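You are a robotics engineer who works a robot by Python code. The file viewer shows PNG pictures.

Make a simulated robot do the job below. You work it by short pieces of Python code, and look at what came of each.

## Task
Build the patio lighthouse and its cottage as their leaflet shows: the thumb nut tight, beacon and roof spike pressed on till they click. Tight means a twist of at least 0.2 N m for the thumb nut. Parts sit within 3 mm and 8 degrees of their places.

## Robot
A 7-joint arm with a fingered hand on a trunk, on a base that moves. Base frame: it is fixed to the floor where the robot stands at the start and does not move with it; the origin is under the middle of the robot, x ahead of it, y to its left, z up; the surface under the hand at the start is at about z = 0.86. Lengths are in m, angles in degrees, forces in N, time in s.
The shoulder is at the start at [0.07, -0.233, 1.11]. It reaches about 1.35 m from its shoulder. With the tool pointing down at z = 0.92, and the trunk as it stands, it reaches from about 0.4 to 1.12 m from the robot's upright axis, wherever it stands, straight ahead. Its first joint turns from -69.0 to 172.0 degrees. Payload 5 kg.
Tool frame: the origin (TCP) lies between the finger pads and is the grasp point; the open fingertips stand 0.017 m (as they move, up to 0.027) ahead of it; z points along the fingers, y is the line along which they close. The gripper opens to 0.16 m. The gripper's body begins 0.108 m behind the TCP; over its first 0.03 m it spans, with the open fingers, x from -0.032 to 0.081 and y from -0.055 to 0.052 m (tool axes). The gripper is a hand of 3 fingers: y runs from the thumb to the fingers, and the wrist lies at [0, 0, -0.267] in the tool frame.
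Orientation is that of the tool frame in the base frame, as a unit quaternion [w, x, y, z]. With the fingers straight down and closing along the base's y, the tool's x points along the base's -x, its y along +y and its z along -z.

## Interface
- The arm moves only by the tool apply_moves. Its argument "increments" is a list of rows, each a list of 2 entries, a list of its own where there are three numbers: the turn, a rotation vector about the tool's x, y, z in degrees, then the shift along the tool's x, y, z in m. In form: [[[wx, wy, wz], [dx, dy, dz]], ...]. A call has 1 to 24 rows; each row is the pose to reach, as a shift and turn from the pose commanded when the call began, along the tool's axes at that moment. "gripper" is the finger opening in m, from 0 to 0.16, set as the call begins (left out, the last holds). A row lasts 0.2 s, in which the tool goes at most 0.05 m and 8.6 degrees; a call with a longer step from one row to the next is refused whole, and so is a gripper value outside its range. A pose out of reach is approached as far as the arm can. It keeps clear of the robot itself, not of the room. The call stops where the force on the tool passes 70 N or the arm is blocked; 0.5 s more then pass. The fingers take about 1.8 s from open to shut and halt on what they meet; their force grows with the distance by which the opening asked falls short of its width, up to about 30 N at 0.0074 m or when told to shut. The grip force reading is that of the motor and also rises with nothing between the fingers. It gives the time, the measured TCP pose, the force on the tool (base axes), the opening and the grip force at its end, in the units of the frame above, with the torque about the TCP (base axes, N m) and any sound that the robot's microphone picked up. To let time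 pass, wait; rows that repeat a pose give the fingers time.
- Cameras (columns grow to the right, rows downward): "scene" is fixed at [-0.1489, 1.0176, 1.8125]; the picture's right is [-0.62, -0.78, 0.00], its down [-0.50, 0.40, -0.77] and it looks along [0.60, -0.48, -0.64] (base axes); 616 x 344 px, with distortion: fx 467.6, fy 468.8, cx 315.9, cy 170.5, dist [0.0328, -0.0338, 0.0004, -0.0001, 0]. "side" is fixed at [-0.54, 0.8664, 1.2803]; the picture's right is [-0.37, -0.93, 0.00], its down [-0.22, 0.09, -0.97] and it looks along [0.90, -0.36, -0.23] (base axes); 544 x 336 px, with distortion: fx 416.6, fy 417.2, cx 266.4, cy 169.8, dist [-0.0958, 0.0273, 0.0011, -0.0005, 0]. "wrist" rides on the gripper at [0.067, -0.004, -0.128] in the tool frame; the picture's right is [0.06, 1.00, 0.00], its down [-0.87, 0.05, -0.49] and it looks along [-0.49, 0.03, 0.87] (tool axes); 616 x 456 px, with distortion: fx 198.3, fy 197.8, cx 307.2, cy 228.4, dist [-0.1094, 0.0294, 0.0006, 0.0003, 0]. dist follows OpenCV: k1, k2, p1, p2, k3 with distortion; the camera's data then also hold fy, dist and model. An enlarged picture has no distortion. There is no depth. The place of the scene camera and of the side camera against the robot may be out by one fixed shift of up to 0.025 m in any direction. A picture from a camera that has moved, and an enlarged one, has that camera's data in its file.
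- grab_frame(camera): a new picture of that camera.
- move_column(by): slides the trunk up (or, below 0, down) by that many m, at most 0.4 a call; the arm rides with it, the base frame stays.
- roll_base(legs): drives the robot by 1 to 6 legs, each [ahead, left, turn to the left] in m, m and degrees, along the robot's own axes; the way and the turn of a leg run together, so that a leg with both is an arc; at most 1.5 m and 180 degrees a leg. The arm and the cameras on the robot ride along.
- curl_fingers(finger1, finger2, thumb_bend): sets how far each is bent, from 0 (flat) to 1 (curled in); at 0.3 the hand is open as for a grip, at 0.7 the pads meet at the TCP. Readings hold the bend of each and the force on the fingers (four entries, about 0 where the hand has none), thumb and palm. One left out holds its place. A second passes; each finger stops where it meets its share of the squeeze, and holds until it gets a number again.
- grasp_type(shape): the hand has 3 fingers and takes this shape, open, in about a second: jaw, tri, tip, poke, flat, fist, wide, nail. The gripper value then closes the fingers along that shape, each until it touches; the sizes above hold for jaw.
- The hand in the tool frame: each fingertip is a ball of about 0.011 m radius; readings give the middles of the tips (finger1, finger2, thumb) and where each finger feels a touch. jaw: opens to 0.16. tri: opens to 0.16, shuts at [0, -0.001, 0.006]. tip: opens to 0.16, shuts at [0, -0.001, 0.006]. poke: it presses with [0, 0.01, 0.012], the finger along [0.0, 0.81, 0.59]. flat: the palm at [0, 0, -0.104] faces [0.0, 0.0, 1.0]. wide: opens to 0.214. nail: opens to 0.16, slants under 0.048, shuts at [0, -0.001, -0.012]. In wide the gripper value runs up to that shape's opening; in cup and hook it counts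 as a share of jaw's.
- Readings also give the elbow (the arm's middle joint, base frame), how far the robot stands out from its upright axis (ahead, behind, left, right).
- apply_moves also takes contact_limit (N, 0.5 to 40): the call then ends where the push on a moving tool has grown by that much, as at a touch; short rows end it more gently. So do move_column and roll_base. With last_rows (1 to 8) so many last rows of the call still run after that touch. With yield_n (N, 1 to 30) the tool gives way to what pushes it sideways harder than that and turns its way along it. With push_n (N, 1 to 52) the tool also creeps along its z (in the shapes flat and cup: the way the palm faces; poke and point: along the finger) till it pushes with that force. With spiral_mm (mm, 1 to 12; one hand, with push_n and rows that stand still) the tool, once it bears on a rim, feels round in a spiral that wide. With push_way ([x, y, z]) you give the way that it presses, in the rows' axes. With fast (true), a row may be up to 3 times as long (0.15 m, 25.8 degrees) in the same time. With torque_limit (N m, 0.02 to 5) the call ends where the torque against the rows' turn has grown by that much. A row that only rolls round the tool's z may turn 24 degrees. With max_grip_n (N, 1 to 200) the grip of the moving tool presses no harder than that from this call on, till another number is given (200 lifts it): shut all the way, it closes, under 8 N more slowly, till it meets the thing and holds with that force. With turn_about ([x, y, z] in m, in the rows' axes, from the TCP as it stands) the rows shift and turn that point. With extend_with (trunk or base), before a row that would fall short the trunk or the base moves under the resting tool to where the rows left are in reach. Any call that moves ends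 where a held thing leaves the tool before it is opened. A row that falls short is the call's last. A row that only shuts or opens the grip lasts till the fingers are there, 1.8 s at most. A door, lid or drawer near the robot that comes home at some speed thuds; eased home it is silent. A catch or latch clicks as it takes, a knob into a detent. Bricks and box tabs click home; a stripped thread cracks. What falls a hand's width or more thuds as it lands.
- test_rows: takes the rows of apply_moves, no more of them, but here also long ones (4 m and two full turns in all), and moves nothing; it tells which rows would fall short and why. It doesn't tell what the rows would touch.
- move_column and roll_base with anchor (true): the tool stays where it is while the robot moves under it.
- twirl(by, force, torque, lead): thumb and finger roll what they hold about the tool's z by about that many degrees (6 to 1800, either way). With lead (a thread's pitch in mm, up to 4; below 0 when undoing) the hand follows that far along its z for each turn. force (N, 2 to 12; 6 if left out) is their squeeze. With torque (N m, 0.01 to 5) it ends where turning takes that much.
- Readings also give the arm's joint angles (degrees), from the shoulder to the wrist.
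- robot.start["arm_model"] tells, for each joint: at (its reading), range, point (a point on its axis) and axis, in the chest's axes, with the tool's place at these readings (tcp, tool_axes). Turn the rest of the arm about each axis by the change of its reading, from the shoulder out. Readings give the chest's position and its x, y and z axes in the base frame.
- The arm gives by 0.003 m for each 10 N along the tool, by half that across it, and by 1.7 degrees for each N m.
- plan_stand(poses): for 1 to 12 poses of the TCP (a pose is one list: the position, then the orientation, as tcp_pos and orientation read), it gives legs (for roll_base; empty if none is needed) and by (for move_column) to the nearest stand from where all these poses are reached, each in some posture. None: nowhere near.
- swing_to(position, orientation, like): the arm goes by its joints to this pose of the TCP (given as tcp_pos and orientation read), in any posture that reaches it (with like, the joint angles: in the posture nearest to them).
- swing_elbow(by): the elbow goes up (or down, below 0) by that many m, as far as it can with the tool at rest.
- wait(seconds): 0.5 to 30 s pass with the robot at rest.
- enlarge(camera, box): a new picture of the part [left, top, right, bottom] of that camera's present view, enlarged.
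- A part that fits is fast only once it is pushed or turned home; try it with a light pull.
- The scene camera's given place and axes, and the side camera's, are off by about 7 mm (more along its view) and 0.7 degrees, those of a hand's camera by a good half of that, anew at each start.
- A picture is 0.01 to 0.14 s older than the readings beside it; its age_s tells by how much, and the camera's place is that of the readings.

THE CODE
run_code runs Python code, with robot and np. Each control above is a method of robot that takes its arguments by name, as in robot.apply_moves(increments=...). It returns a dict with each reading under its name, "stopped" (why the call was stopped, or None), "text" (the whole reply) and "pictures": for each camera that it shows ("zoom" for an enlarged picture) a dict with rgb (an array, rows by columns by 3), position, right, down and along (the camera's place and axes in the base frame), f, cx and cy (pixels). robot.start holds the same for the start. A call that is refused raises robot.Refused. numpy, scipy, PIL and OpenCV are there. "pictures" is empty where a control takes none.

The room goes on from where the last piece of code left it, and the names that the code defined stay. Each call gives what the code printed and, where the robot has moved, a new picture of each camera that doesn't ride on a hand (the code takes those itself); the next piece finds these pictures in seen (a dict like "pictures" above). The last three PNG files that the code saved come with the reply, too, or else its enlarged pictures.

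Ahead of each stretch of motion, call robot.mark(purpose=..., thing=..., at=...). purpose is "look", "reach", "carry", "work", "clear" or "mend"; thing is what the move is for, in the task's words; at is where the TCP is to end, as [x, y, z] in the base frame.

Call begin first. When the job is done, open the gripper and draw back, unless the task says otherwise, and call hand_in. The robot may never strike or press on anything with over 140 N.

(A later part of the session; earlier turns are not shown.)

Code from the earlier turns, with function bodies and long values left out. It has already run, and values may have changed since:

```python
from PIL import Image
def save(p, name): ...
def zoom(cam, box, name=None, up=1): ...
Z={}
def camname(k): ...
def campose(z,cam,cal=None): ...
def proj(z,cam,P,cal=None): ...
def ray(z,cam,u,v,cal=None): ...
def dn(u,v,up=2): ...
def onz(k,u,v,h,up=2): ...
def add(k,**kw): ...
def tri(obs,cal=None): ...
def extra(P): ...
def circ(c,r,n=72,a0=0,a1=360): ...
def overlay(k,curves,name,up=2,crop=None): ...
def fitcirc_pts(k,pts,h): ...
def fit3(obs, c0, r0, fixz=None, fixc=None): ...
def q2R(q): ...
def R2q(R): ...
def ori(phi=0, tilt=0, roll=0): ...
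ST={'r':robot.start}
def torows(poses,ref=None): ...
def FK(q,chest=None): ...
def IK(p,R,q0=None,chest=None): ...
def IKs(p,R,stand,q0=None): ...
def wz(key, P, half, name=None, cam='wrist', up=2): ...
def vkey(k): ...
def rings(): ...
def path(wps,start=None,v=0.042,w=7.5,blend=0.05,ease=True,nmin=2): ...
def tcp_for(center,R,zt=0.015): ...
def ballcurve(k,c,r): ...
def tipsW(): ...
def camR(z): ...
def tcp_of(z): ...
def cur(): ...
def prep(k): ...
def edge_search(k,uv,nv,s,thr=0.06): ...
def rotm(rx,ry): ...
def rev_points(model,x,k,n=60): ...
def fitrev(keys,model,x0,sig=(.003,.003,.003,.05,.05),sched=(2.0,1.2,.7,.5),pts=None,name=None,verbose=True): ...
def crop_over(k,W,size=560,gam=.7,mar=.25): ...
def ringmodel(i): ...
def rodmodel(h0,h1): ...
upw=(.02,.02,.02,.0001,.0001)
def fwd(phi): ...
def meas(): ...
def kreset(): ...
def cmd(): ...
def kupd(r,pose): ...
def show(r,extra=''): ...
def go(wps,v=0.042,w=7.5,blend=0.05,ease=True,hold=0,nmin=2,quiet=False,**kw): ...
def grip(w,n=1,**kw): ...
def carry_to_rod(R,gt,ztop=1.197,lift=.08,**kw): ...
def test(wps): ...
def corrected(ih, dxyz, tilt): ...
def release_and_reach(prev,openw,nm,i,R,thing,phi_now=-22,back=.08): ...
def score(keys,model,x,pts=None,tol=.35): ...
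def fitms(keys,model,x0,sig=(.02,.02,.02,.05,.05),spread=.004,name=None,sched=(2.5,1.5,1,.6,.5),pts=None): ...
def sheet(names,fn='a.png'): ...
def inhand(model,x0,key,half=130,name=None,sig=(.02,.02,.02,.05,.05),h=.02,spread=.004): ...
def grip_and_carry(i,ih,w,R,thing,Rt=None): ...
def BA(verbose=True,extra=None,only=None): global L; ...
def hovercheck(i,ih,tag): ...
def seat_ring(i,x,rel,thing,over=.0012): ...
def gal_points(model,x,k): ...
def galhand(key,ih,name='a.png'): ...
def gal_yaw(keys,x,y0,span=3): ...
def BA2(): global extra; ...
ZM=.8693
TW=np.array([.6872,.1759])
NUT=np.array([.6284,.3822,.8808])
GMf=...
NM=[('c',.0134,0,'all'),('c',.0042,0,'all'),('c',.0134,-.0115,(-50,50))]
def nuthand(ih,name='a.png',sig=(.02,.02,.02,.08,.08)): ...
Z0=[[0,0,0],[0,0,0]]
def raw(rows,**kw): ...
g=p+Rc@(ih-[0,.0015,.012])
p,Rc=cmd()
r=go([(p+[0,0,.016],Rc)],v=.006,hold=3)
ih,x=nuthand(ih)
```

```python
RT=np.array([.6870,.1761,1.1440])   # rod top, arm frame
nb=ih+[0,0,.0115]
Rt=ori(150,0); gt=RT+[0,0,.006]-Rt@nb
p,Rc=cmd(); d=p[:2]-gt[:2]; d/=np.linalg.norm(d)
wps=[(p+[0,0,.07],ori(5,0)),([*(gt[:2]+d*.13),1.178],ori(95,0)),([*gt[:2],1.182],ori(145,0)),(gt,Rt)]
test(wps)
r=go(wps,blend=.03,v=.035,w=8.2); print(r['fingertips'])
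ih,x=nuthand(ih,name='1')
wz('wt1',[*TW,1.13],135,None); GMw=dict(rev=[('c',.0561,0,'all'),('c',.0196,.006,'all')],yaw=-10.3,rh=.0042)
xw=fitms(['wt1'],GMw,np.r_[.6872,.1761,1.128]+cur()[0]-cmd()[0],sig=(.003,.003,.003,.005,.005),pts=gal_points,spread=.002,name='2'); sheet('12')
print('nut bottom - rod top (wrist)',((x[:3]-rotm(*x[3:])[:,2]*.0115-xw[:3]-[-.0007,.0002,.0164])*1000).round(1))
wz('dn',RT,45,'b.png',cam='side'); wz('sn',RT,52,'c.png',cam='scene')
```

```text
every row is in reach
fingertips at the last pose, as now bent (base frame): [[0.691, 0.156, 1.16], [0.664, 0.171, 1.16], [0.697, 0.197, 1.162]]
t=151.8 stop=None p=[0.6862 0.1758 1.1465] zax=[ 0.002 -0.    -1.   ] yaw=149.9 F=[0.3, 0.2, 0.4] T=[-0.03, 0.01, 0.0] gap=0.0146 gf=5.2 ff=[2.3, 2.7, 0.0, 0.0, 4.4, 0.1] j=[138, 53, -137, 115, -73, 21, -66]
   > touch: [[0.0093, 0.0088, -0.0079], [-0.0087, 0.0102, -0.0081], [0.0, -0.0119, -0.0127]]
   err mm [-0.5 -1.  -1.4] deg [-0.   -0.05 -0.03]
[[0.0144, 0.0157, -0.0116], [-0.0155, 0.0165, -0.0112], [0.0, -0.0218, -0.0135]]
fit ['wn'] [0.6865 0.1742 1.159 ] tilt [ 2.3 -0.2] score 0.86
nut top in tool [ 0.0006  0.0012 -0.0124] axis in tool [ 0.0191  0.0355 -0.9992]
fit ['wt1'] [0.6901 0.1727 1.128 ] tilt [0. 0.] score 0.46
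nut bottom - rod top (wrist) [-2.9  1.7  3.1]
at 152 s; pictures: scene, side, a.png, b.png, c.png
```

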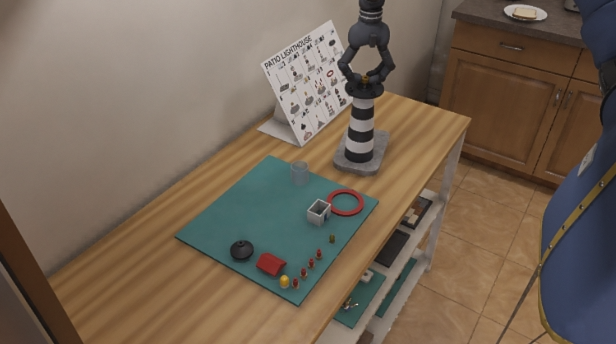

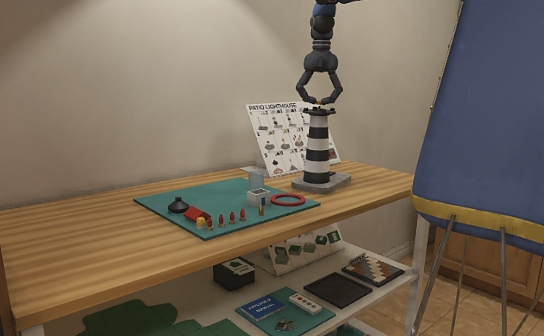

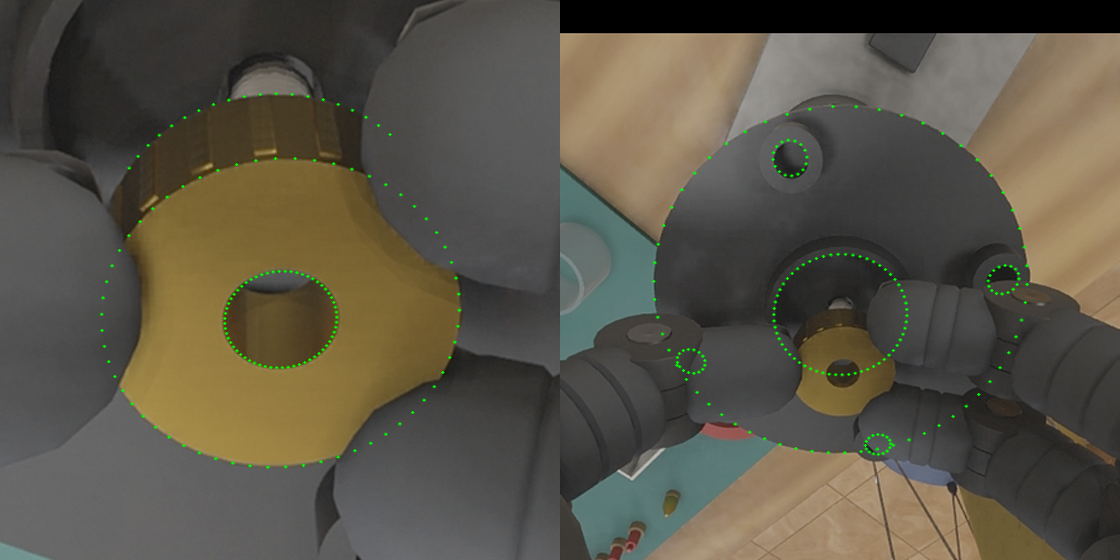

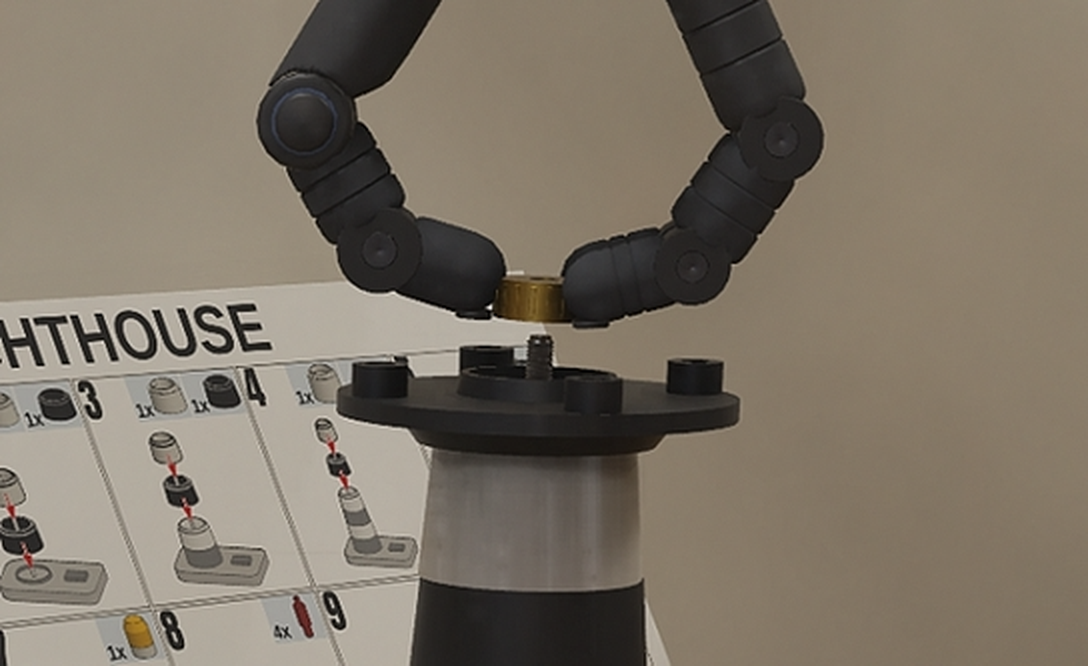

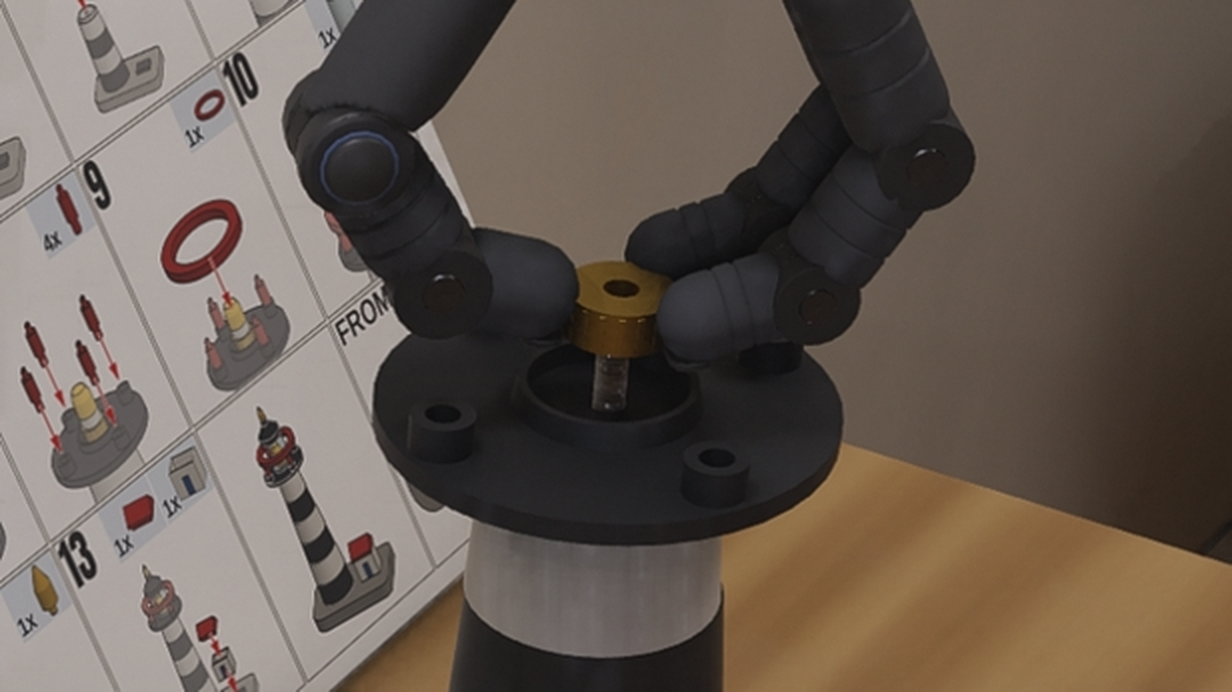

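```python
print('gallery by cmd',xw[:3]-cur()[0]+cmd()[0], 'cur-cmd',(cur()[0]-cmd()[0])*1000)
NMf=[('c',.0134,0,'all','s'),('c',.0042,0,'all','s'),('c',.0134,-.0115,(-70,50)),('c',.0134,0,(-60,40),'d'),('s',.0136,-.0115,.0136,0,'d')]
xn=fitms(['sn','dn'],NMf,np.r_[tri([('sn',*dn(620,288)),('dn',*dn(541,278))]),x[3:]],sig=(.003,.003,.003,.02,.02),spread=.001,name='a.png',sched=(1,.6,.5))
xg=fitms(['sn','dn'],GMf,[.6889,.1756,1.1276],sig=(.003,.003,.003,.005,.005),pts=gal_points,spread=.001,sched=(1.5,1,.6,.5))
print('hole tri',tri([('sn',*dn(620,288)),('dn',*dn(541,278))]))
nbw=xn[:3]-rotm(*xn[3:])[:,2]*.0115; print('nut bottom - rod top (fixed)',((nbw-xg[:3]-[-.0006,.0001,.0164])*1000).round(1))
print('side px of rod top pred',proj(Z['dn'],'side',xg[:3]+[-.0006,.0001,.0164])*2+.5,'nut bottom',proj(Z['dn'],'side',nbw)*2+.5)
```

```text
gallery by cmd [0.6899 0.1736 1.1288] cur-cmd [ 0.2068 -0.8775 -0.7725]
fit ['sn', 'dn'] [0.6856 0.1776 1.1607] tilt [ 1.9 -0.9] score 0.72
fit ['sn', 'dn'] [0.6889 0.176  1.1277] tilt [ 0.  -0.5] score 0.62
hole tri [0.6861 0.1774 1.1603]
nut bottom - rod top (fixed) [-2.6  1.9  5.1]
side px of rod top pred [[538.9   335.076]] nut bottom [[538.1299 317.9805]]
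at 152 s; pictures: a.png
```

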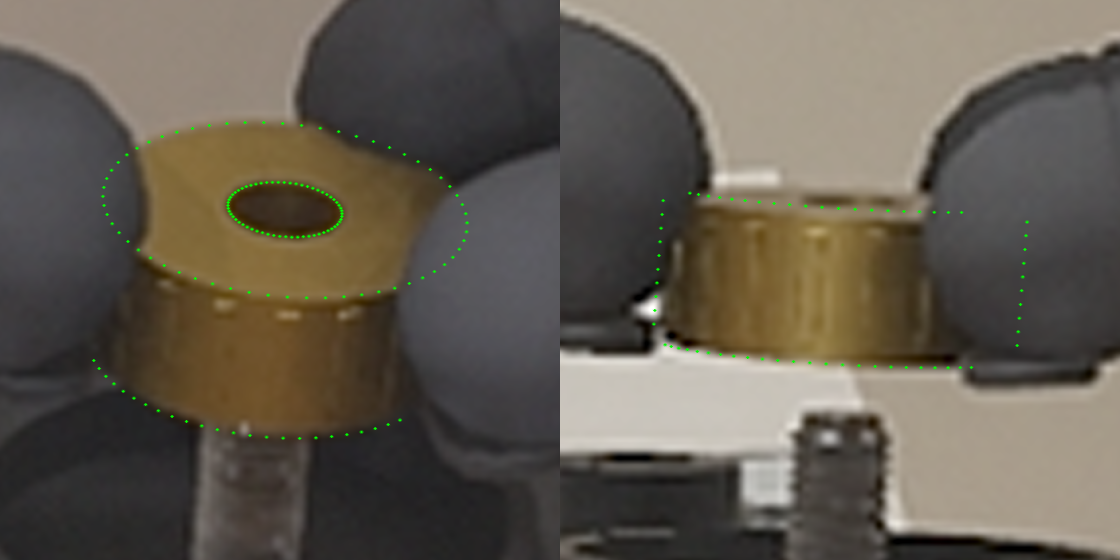

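```python
p,Rc=cmd(); sh=np.array([.0027,-.0018,0])
robot.mark(purpose='carry',thing='thumb nut',at=(p+sh-[0,0,.005]).tolist())
r=go([(p+sh-[0,0,.0015],Rc),(p+sh-[0,0,.0075],Rc)],v=.0016,blend=.001,contact_limit=2,ease=False); print(r['fingertips'])
def nutstate(tag=''):
    global ih,x
    wz('dn',RT,45,None,cam='side'); wz('sn',RT,52,None,cam='scene')
    ih,x=nuthand(ih,name='1')
    wz('wt1',[*TW,1.13],135,None)
    xw=fitms(['wt1'],GMw,np.r_[.688,.175,1.128]+cur()[0]-cmd()[0],sig=(.003,.003,.003,.005,.005),pts=gal_points,spread=.002)
    print('nut bottom - rod top (wrist)',((x[:3]-rotm(*x[3:])[:,2]*.0115-xw[:3]-[-.0007,.0002,.0164])*1000).round(1))
    xn=fitms(['sn','dn'],NMf,np.r_[.6884,.1758,x[2]-xw[2]+1.1277,0,0],sig=(.003,.003,.003,.02,.02),spread=.001,name='2',sched=(1.5,1,.6,.5))
    print('nut bottom - rod top (fixed)',((xn[:3]-rotm(*xn[3:])[:,2]*.0115-[.6883,.1760,1.1441])*1000).round(1)); sheet('12')
nutstate()
```

```text
t=153.8 stop=stopped in row 6: the force on the tool changed by as much as was asked; the commanded pose now lies on the row's line, as far along as the tool got p=[0.6891 0.1753 1.1418] zax=[ 0.003  0.002 -1.   ] yaw=149.9 F=[0.4, -0.4, -0.1] T=[-0.03, 0.01, 0.01] gap=0.0141 gf=5.1 ff=[2.5, 3.2, 0.0, 0.1, 4.4, 0.1] j=[137, 53, -137, 115, -73, 21, -66]
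   > touch: [[0.0089, 0.0095, -0.0065], [-0.0088, 0.0093, -0.0047], [0.0002, -0.0121, -0.0118]]
   > stopped in row 6: the force on the tool changed by as much as was asked; the commanded pose now lies on the row's line, as far along as the tool got
   err mm [-0.1  0.7  1.9] deg [ 0.13 -0.12 -0.06]
[[0.0144, 0.0157, -0.0116], [-0.0146, 0.016, -0.0119], [0.0002, -0.0219, -0.0129]]
fit ['wn'] [0.6903 0.1742 1.1536] tilt [1.2 1.1] score 0.85
nut top in tool [ 0.0007  0.0007 -0.0122] axis in tool [ 0.0267  0.0056 -0.9996]
fit ['wt1'] [0.6911 0.1736 1.1277] tilt [ 0.7 -0. ] score 0.48
nut bottom - rod top (wrist) [-0.3  0.6 -2. ]
fit ['sn', 'dn'] [0.6887 0.1762 1.1548] tilt [0.1 0.3] score 0.65
nut bottom - rod top (fixed) [ 0.4  0.2 -0.8]
at 154 s; pictures: scene, side, a.png
```

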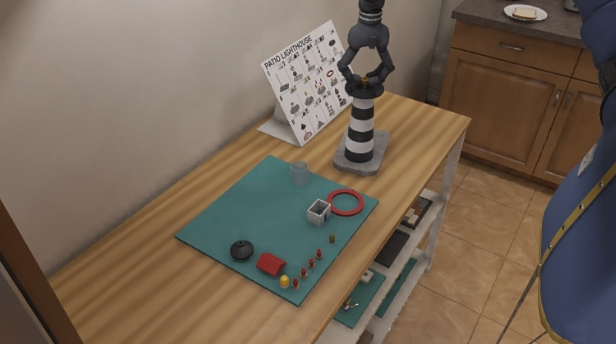

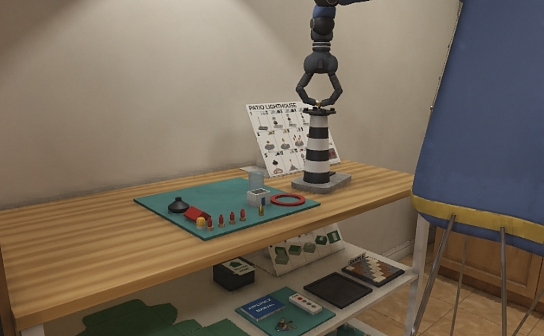

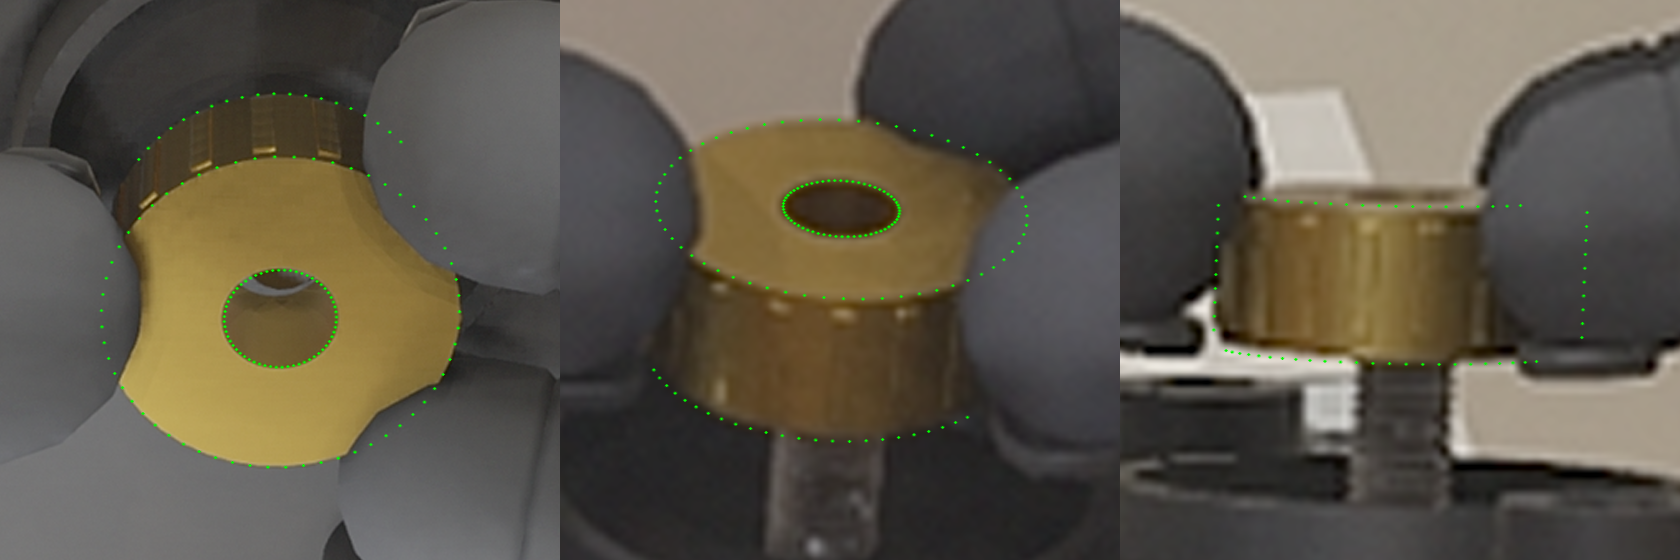

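```python
robot.mark(purpose='work',thing='thumb nut',at=cmd()[0].tolist())
angs=[6,18,36,56,76,96,116,136,156,176,196,212,222,226]
r=raw([[[0,0,a],[0,0,0]] for a in angs],push_n=2,torque_limit=.15); print(r['fingertips'])
nutstate()
```

```text
t=157.7 stop=None p=[0.689  0.1758 1.131 ] zax=[ 0.001  0.002 -1.   ] yaw=-76.1 F=[0.3, 0.4, 0.3] T=[0.03, -0.05, -0.01] gap=0.0141 gf=5.5 ff=[2.4, 2.7, 0.1, 0.0, 4.2, 0.0] j=[123, 58, -117, 114, -85, 16, 158]
   > touch: [[0.0095, 0.0092, -0.0083], [-0.009, 0.009, -0.0094], [-0.0001, -0.0115, -0.0129]]
[[0.0154, 0.0149, -0.0115], [-0.0146, 0.016, -0.0119], [0.0003, -0.0218, -0.014]]
fit ['wn'] [0.6894 0.1761 1.143 ] tilt [-1.4  3.7] score 0.87
nut top in tool [ 0.0008  0.0007 -0.0123] axis in tool [ 0.0101  0.0709 -0.9974]
fit ['wt1'] [0.689  0.1763 1.127 ] tilt [-0.1 -0. ] score 0.57
nut bottom - rod top (wrist) [  0.4  -0.7 -11.9]
fit ['sn', 'dn'] [0.6904 0.1745 1.1437] tilt [0.1 2.8] score 0.63
nut bottom - rod top (fixed) [  1.6  -1.5 -11.9]
at 158 s; pictures: scene, side, a.png
```

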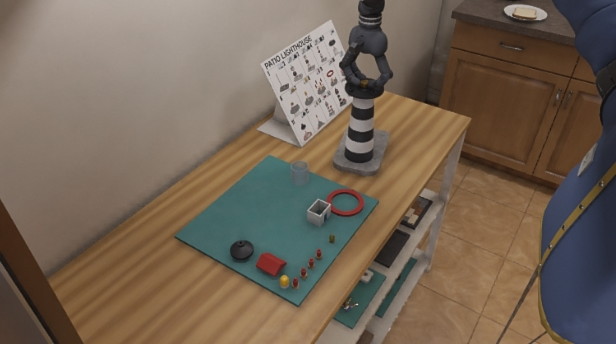

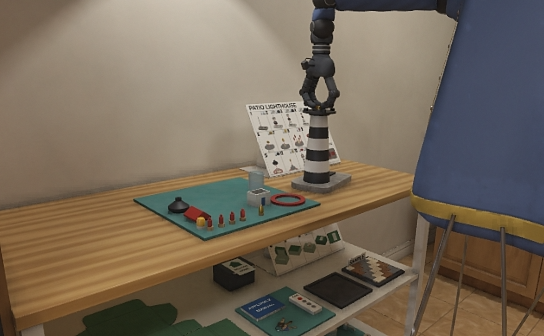

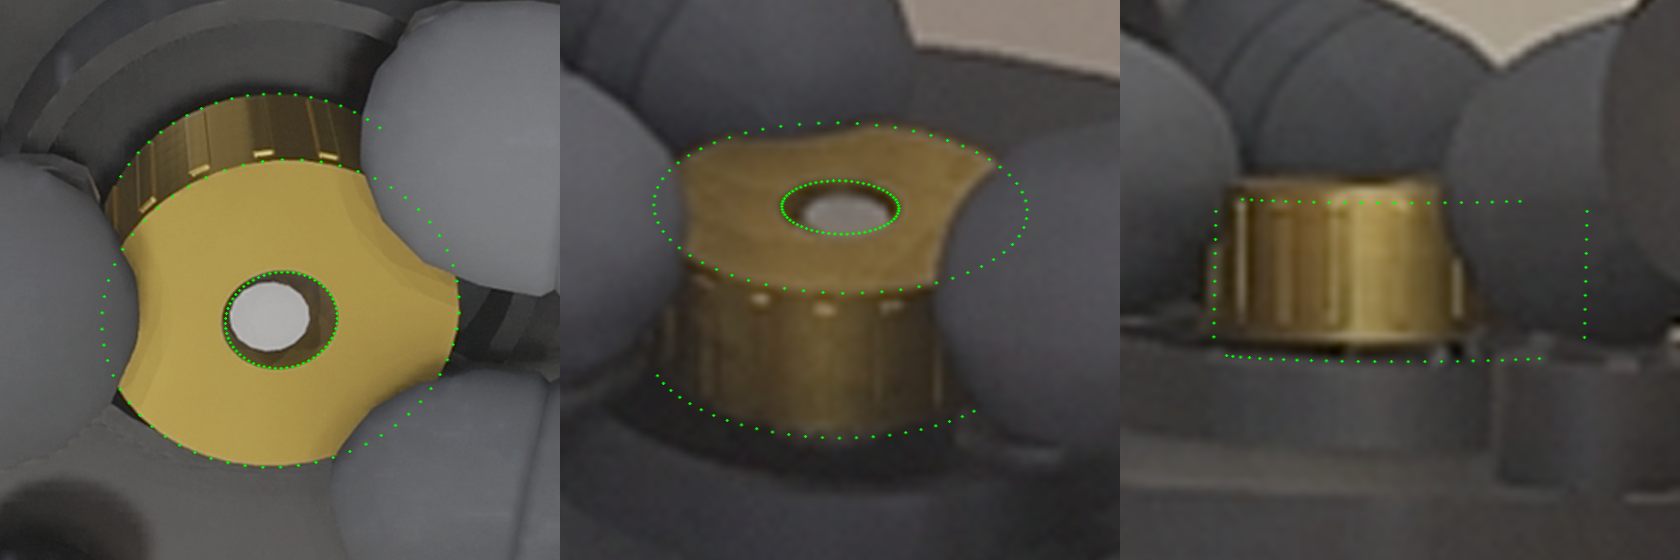

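```python
wz('dn',RT-[0,0,.005],45,None,cam='side'); im=Image.fromarray(Z['dn']['rgb']).crop((172,96,372,226)).resize((1200,780),Image.LANCZOS); im.point(lambda v:int(255*(v/255)**.7)).save('a.png')
wz('sn',RT-[0,0,.005],52,'b.png',cam='scene'); wz('wt1',[*TW,1.135],100,'c.png')
print(r['text'])
```

```text
clock: 157.7
tcp_pos: [0.689, 0.1765, 1.1313]
orientation: [0.0, 0.617, 0.787, 0.001]
wrist_force: [0.3, 0.4, 0.3]
wrist_torque: [0.03, -0.05, -0.01]
finger_gap: 0.0141
grasp_force: 5.5
shape: nail
bend: [0.72, 0.72, 0.55]
finger forces: [2.4, 2.7, 0.1, 0.0, 4.2, 0.0]
fingertips: [[0.0154, 0.0149, -0.0115], [-0.0146, 0.016, -0.0119], [0.0003, -0.0218, -0.014]]
touch: [[0.0095, 0.0092, -0.0083], [-0.009, 0.009, -0.0094], [-0.0001, -0.0115, -0.0129]]
joint angles: [123.0, 58.5, -117.0, 113.7, -85.0, 15.5, 158.3]
elbow: [0.5517, -0.2307, 1.5185]
joints allow a turn about the tool's z of: [10.0, -330.0]
trunk travel left (down, up): [-0.749, 0.191]
robot x, y, heading: [-0.1021, 0.1943, 30.2]
stands out: [0.758, 0.28, 0.28, 0.798]
chest position: [-0.0944, 0.1897, 1.3583]
chest axes: [[0.8627, 0.5057, -0.0037], [-0.5056, 0.8627, 0.0052], [0.0058, -0.0026, 1.0]]
at 158 s; pictures: a.png, b.png, c.png
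```

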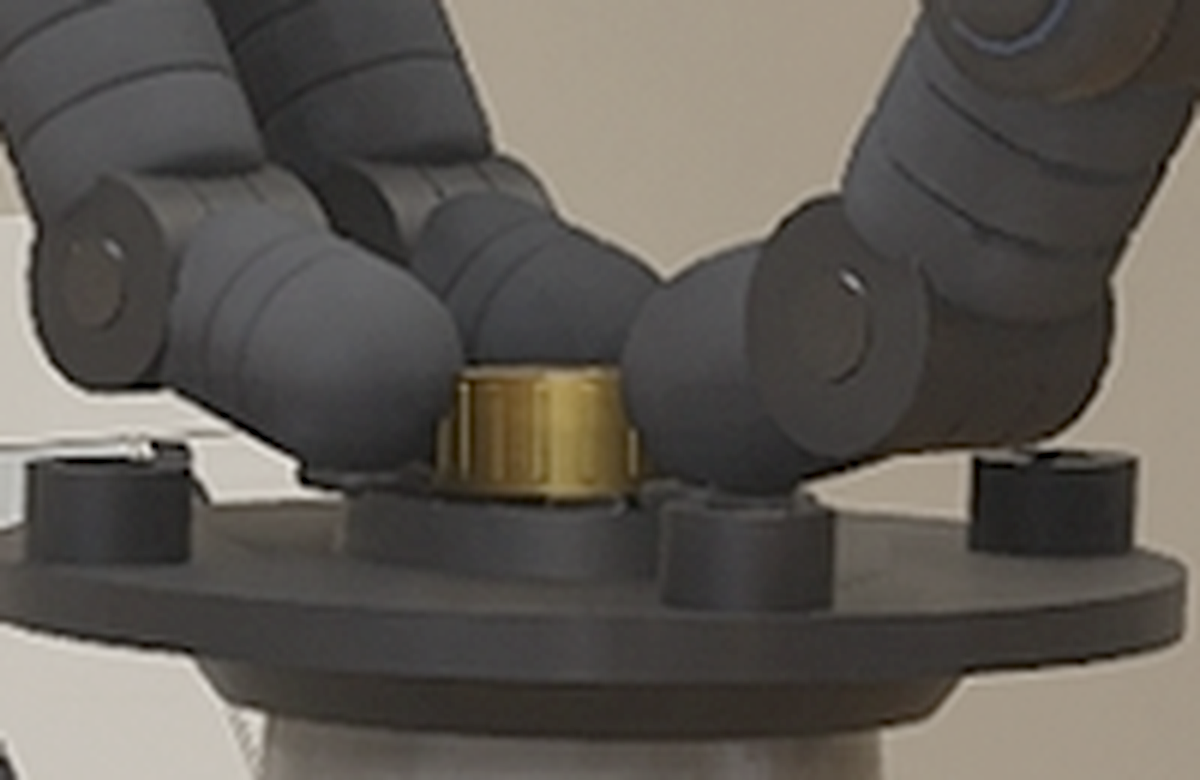

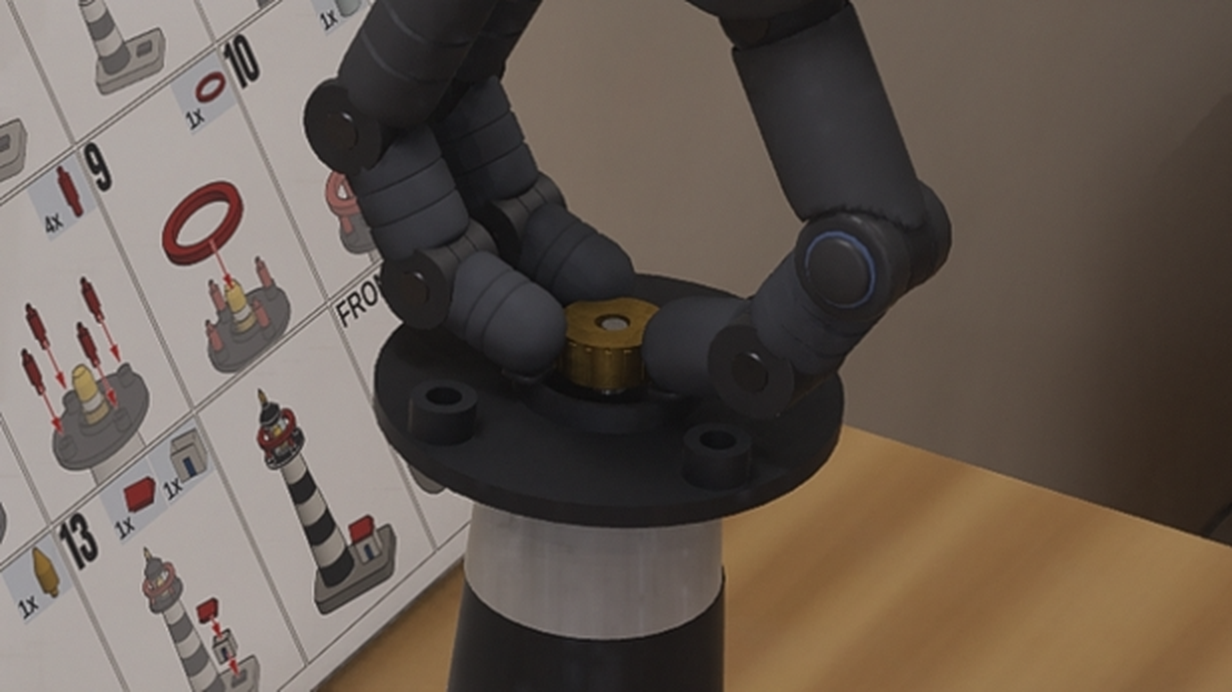

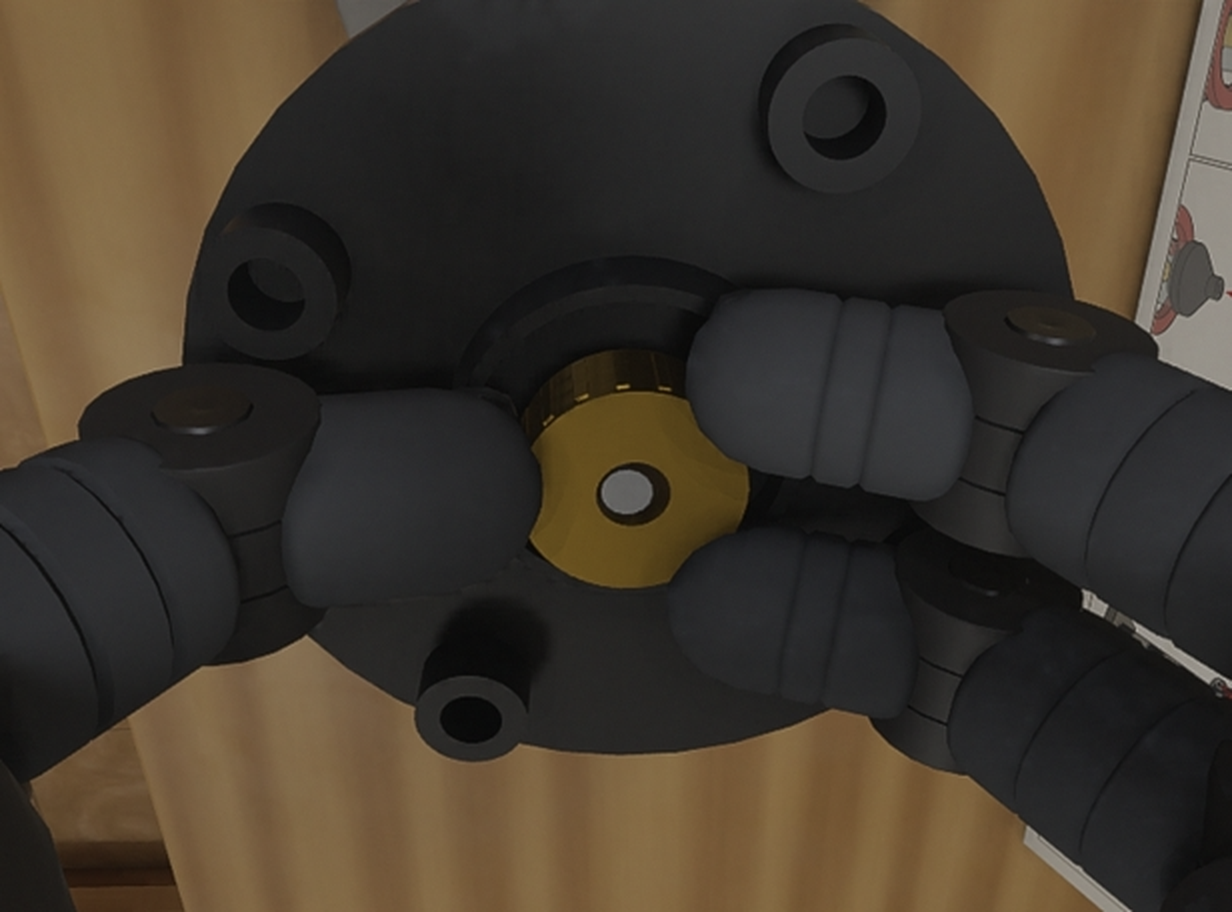

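```python
def roll_rows(total,dz0=0,dz1=0,pre=0,step=22):
    n=int(np.ceil(abs(total)/step))+1
    w=np.ones(n); w[0]=w[-1]=.5; a=np.cumsum(w)/w.sum()
    return [[[0,0,0],[0,0,float(dz0*(i+1)/pre)]] for i in range(pre)]+[[[0,0,float(total*u)],[0,0,float(dz0+(dz1-dz0)*u)]] for u in a]
robot.mark(purpose='work',thing='thumb nut',at=(cmd()[0]+[0,0,.002]).tolist())
r=raw(roll_rows(-226,-.002,-.002,pre=2),gripper=.026,max_grip_n=200); print(r['fingertips'])
ih=np.array([.0008,.0005,-.008]); 
ih,x=nuthand(ih,name=None); nutstate()
wz('dn',RT-[0,0,.005],45,None,cam='side'); im=Image.fromarray(Z['dn']['rgb']).crop((172,96,372,226)).resize((1000,650),Image.LANCZOS); im.point(lambda v:int(255*(v/255)**.7)).save('b.png')
```

```text
t=161.8 stop=None p=[0.6889 0.1753 1.1346] zax=[-0.003 -0.002 -1.   ] yaw=150.0 F=[0.4, -0.1, -0.1] T=[0.01, -0.05, 0.04] gap=0.0249 gf=0.1 ff=[0.0, 0.1, 0.1, 0.1, 0.0, 0.0] j=[137, 52, -138, 115, -72, 21, -66]
[[0.0156, 0.0246, -0.0121], [-0.0147, 0.0236, -0.0117], [0.0, -0.025, -0.0133]]
fit ['wn'] [0.6891 0.173  1.1417] tilt [0.6 1.1] score 0.98
nut top in tool [ 0.001   0.001  -0.0067] axis in tool [ 0.0203  0.0021 -0.9998]
fit ['wn'] [0.689  0.1729 1.1416] tilt [0.7 1.1] score 0.98
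nut top in tool [ 0.001   0.0011 -0.0066] axis in tool [ 0.0213  0.0049 -0.9998]
fit ['wt1'] [0.6906 0.1724 1.1285] tilt [ 0.1 -0. ] score 0.58
nut bottom - rod top (wrist) [ -1.1   0.4 -14.8]
fit ['sn', 'dn'] [0.6885 0.1756 1.142 ] tilt [-0.1 -0.5] score 0.68
nut bottom - rod top (fixed) [  0.3  -0.4 -13.6]
at 162 s; pictures: scene, side, a.png, b.png
```

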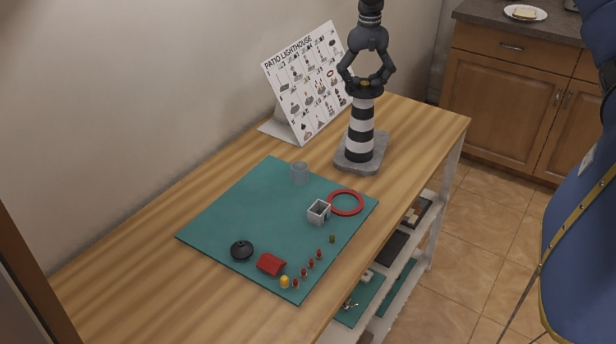

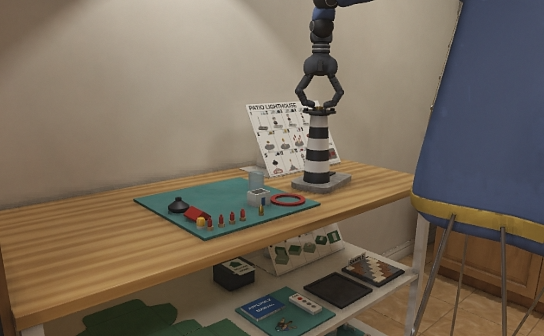

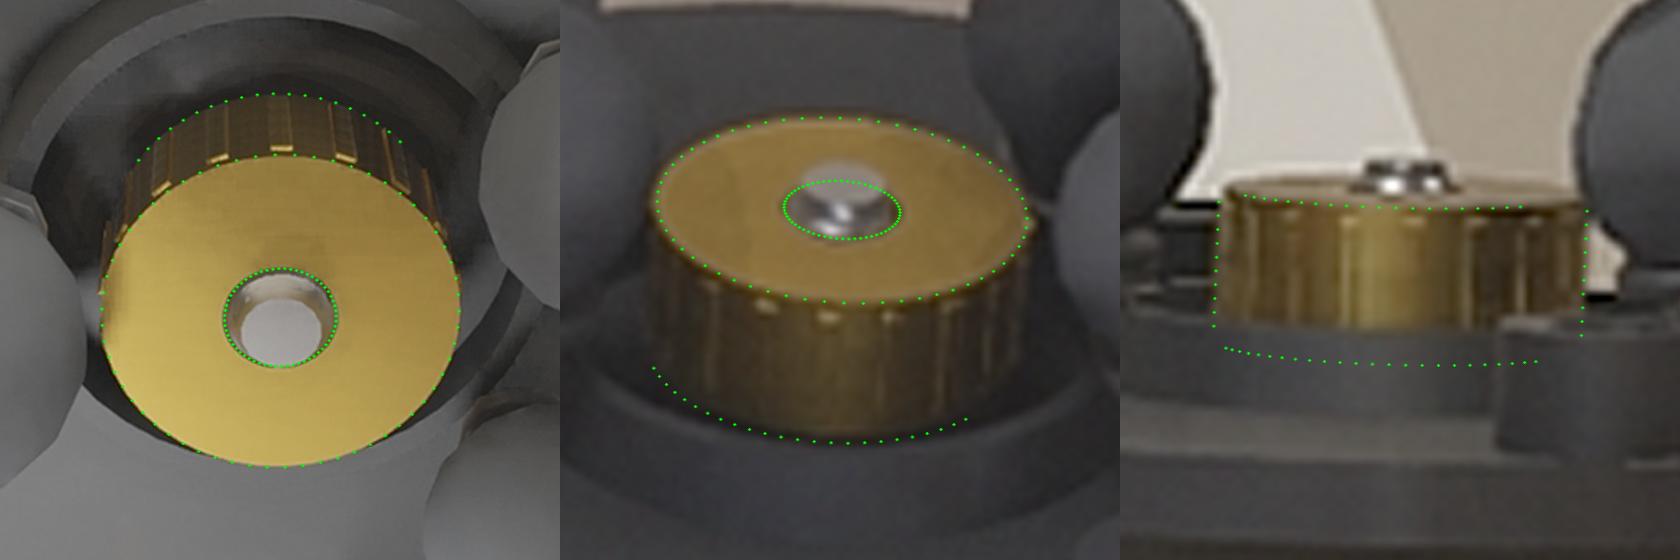

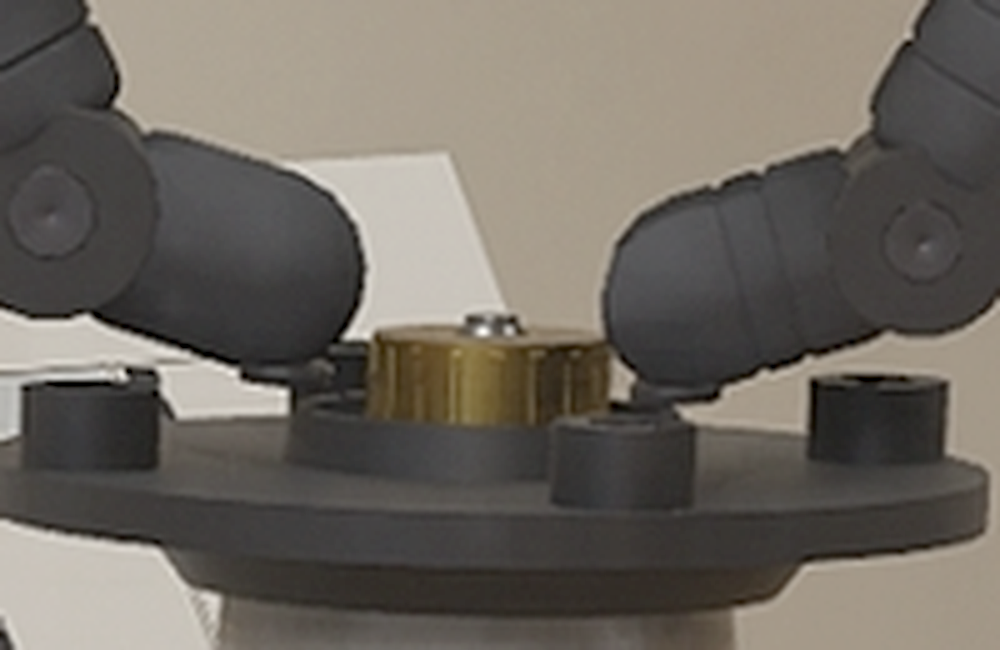

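```python
def nut_h():
    wz('dn',RT,45,None,cam='side'); wz('sn',RT,52,None,cam='scene')
    m=[('c',.0134,0,'all','s'),('c',.0134,0,(-60,40),'d'),('c',.0134,0,(140,220),'d')]
    xn=fitms(['sn','dn'],m,[.6885,.1757,NH[-1],0,0],sig=(.0005,.0005,.003,.002,.002),spread=.001,sched=(1.2,.8,.5))
    NH.append(xn[2]); print('nut top over floor mm',round((xn[2]-1.1277)*1000,2))
    im=Image.fromarray(Z['dn']['rgb']).crop((192,116,352,216)).resize((800,500),Image.LANCZOS); im.point(lambda v:int(255*(v/255)**.7)).save('b.png')
NH=[1.142]; nut_h()
r=raw([[[0,0,0],[0,0,.0006]]]*4,gripper=0,max_grip_n=8); print(r['fingertips'])
r=raw(roll_rows(226,0,.0004),torque_limit=.12); print(r['fingertips'])
nut_h(); ih,x=nuthand(ih,name='a.png')
```

```text
fit ['sn', 'dn'] [0.6886 0.1755 1.1419] tilt [-0. -0.] score 0.93
nut top over floor mm 14.2
t=163.2 stop=None p=[0.6889 0.1757 1.1339] zax=[-0.004 -0.002 -1.   ] yaw=149.9 F=[-0.09, -0.97, 0.78] T=[-0.04, 0.04, -0.04] gap=0.0144 gf=5.9 ff=[2.6, 2.4, 0.1, 0.1, 3.2, 0.0] j=[137, 52, -138, 114, -72, 21, -66]
   > touch: [[0.0089, 0.0099, -0.0023], [-0.0094, 0.0096, -0.0018], [0.0001, -0.0108, -0.0073]]
[[0.0154, 0.0172, -0.0118], [-0.0154, 0.0181, -0.0116], [-0.0009, -0.0204, -0.0144]]
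t=166.1 stop=None p=[0.6878 0.1751 1.1335] zax=[ 0.001  0.005 -1.   ] yaw=-76.0 F=[-4.8, -2.2, 1.8] T=[0.01, 0.03, 0.03] gap=0.0132 gf=8.4 ff=[2.8, 3.4, 0.0, 0.1, 10.4, 0.1] j=[129, 57, -126, 114, -80, 18, 159]
   > touch: [[0.0098, 0.0089, -0.0018], [-0.0091, 0.0094, -0.0022], [0.0008, -0.0126, -0.0057]]
[[0.0144, 0.0162, -0.0122], [-0.0147, 0.0166, -0.0122], [-0.0003, -0.0213, -0.0126]]
fit ['sn', 'dn'] [0.6885 0.1757 1.1413] tilt [-0. -0.] score 0.59
nut top over floor mm 13.56
fit ['wn'] [0.6886 0.1763 1.1407] tilt [-1.  -0.2] score 0.82
nut top in tool [ 0.0012  0.0006 -0.0066] axis in tool [ 0.0215  0.0027 -0.9998]
at 166 s; pictures: scene, side, b.png, a.png
```

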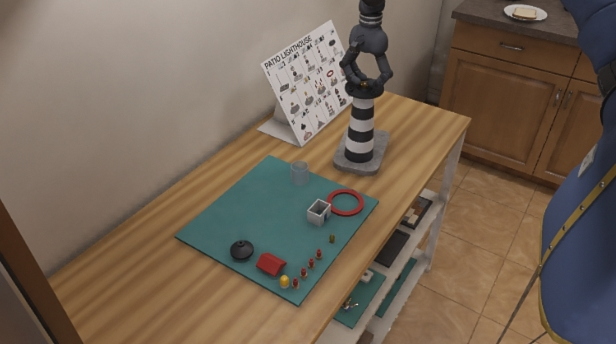

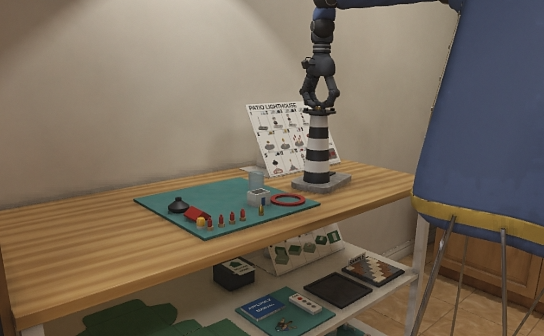

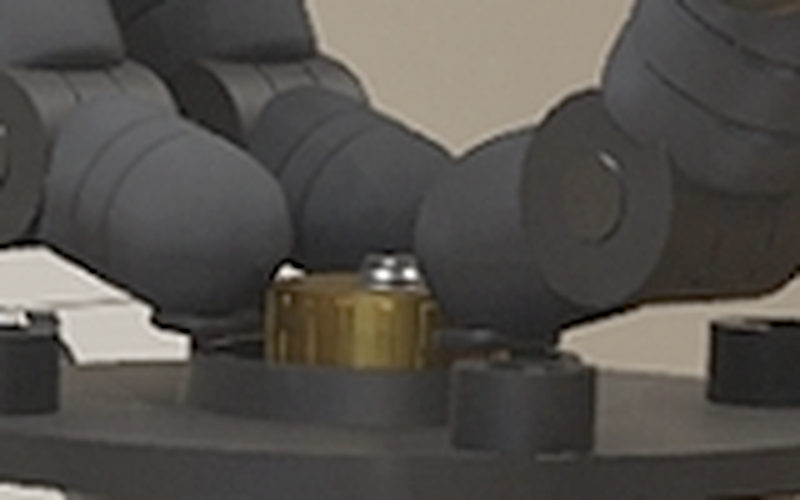

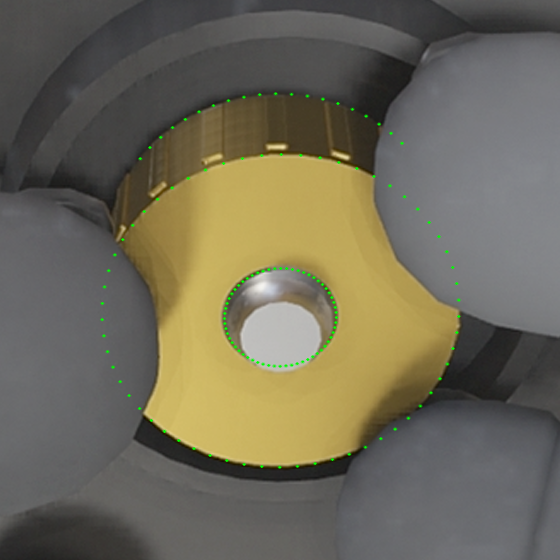

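```python
def stroke(dw=(0,0,0),grip_n=8,tl=.12,ang=226,step=22,dz=0.0):
    p,Rc=cmd(); yaw=np.degrees(np.arctan2(-Rc[0,1],Rc[1,1])); back=(150-yaw)%360
    d=Rc.T@np.array(dw); rows=roll_rows(-back,pre=2)
    for i,row in enumerate(rows): row[1]=[float(a) for a in d*(i+1)/len(rows)]
    raw(rows,gripper=.024,max_grip_n=200)
    raw([Z0]*3,gripper=0,max_grip_n=grip_n)
    r=raw(roll_rows(ang,0,dz,step=step),torque_limit=tl); nut_h(); return r
r=stroke(dw=(-.0006,-.0002,-.0003))
if not r['stopped']: r=stroke(dw=(0,0,-.0002))
```

```text
t=170.3 stop=None p=[0.6889 0.1753 1.1334] zax=[-0.004  0.    -1.   ] yaw=150.1 F=[0.3, 0.4, 0.0] T=[-0.05, -0.06, -0.01] gap=0.0233 gf=0.1 ff=[0.1, 0.1, 0.0, 0.1, 0.0, 0.1] j=[137, 52, -138, 115, -72, 21, -66]
t=171.9 stop=None p=[0.6882 0.1748 1.1333] zax=[-0.003  0.    -1.   ] yaw=149.9 F=[0.45, 0.11, 0.87] T=[-0.01, 0.0, 0.05] gap=0.0137 gf=8.1 ff=[3.8, 4.0, 0.0, 0.0, 6.6, 0.0] j=[137, 52, -138, 115, -72, 21, -66]
   > touch: [[0.0084, 0.0092, -0.0019], [-0.0091, 0.0092, -0.0024], [0.0, -0.0124, -0.0075]]
t=174.7 stop=None p=[0.6888 0.1754 1.1337] zax=[-0.003  0.002 -1.   ] yaw=-76.1 F=[-2.5, -1.8, 1.0] T=[-0.01, -0.04, 0.01] gap=0.0133 gf=8.3 ff=[3.2, 3.7, 0.1, 0.0, 9.2, 0.1] j=[129, 57, -126, 114, -80, 18, 159]
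   > touch: [[0.0094, 0.008, -0.0015], [-0.008, 0.0096, -0.0013], [0.0003, -0.0124, -0.0057]]
fit ['sn', 'dn'] [0.6884 0.1758 1.1406] tilt [-0. -0.] score 0.61
nut top over floor mm 12.86
t=179.2 stop=None p=[0.6877 0.1759 1.1334] zax=[-0.004  0.002 -1.   ] yaw=150.0 F=[0.5, 0.3, 0.6] T=[0.01, 0.0, -0.01] gap=0.0235 gf=0.0 ff=[0.1, 0.0, 0.0, 0.1, 0.0, 0.1] j=[137, 52, -138, 115, -71, 21, -66]
t=180.8 stop=None p=[0.6885 0.1759 1.1334] zax=[-0.003  0.001 -1.   ] yaw=149.8 F=[-0.05, 0.2, 0.69] T=[-0.03, 0.01, -0.03] gap=0.0134 gf=6.8 ff=[3.3, 2.6, 0.0, 0.0, 5.2, 0.0] j=[137, 52, -138, 115, -72, 21, -66]
   > touch: [[0.0093, 0.01, -0.0017], [-0.0093, 0.0084, -0.0021], [0.0003, -0.0124, -0.007]]
t=183.6 stop=None p=[0.6881 0.1751 1.1329] zax=[-0.002 -0.002 -1.   ] yaw=-76.3 F=[-0.2, -4.5, 3.5] T=[0.0, 0.04, 0.01] gap=0.013 gf=8.0 ff=[3.1, 4.8, 0.0, 0.0, 8.0, 0.0] j=[129, 56, -126, 114, -80, 18, 159]
   > touch: [[0.0085, 0.0099, -0.0024], [-0.0087, 0.009, -0.0026], [0.0028, -0.0114, -0.0055]]
fit ['sn', 'dn'] [0.6884 0.1757 1.1397] tilt [-0.  0.] score 0.6
nut top over floor mm 12.03
at 184 s; pictures: scene, side, b.png
```

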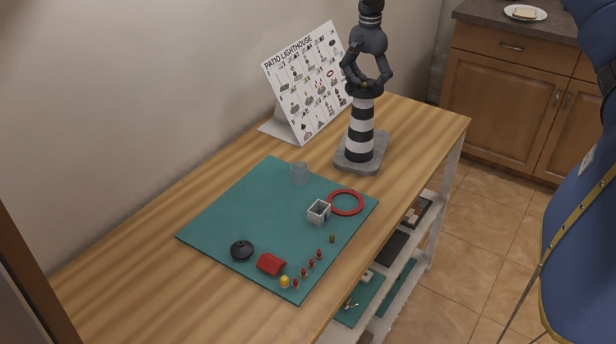

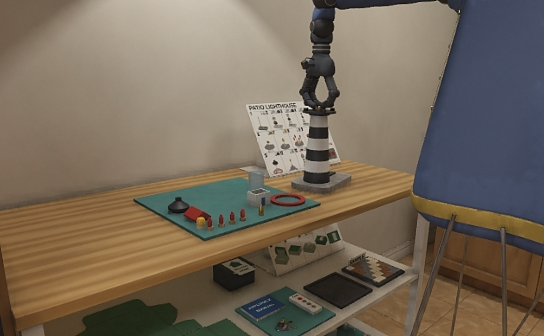

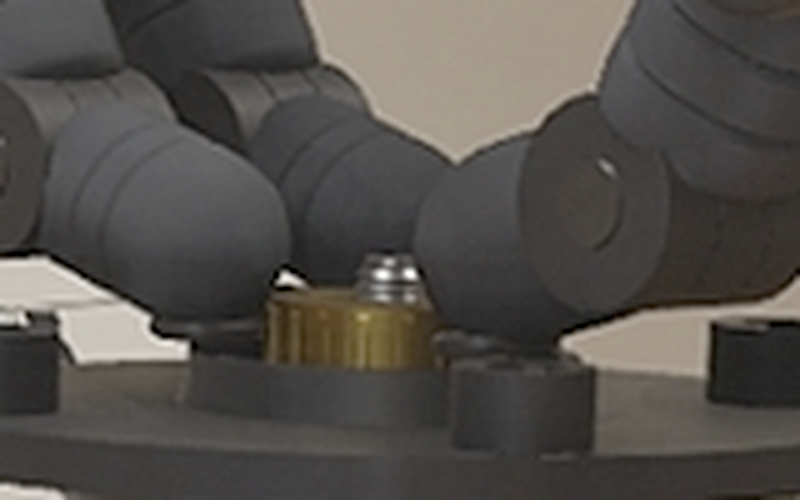

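```python
r=stroke(dw=(.0001,-.0003,0),grip_n=12,tl=.12,step=14)
ih,x=nuthand(ih,name='a.png')
```

```text
t=188.1 stop=None p=[0.6883 0.175  1.1328] zax=[ 0.002  0.004 -1.   ] yaw=150.6 F=[0.3, -0.9, 0.1] T=[0.01, -0.04, 0.03] gap=0.0226 gf=0.0 ff=[0.0, 0.1, 0.0, 0.1, 0.0, 0.0] j=[137, 53, -138, 115, -72, 20, -66]
t=189.7 stop=None p=[0.6893 0.1753 1.1328] zax=[ 0.002  0.005 -1.   ] yaw=150.4 F=[0.34, 0.43, 0.69] T=[0.01, -0.03, 0.01] gap=0.0115 gf=11.9 ff=[5.6, 5.5, 0.0, 0.1, 11.6, 0.0] j=[137, 53, -138, 115, -72, 20, -66]
   > touch: [[0.0093, 0.0093, -0.0013], [-0.0092, 0.0092, -0.0007], [0.0003, -0.0123, -0.0047]]
t=193.7 stop=None p=[0.6879 0.1754 1.1343] zax=[-0.002 -0.006 -1.   ] yaw=-75.8 F=[-5.4, -0.4, 1.2] T=[-0.05, 0.06, 0.03] gap=0.0118 gf=12.0 ff=[6.5, 5.4, 0.0, 0.1, 14.9, 0.1] j=[129, 56, -125, 114, -81, 18, 159]
   > touch: [[0.0089, 0.0094, -0.0009], [-0.0086, 0.0096, -0.0014], [0.0014, -0.012, -0.0043]]
fit ['sn', 'dn'] [0.6859 0.1786 1.1411] tilt [0. 0.] score 0.61
nut top over floor mm 13.37
fit ['wn'] [0.6891 0.1765 1.139 ] tilt [-1.2 -0.2] score 0.74
nut top in tool [ 0.0008  0.0007 -0.0049] axis in tool [ 0.0169 -0.0012 -0.9999]
at 194 s; pictures: scene, side, b.png, a.png
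```

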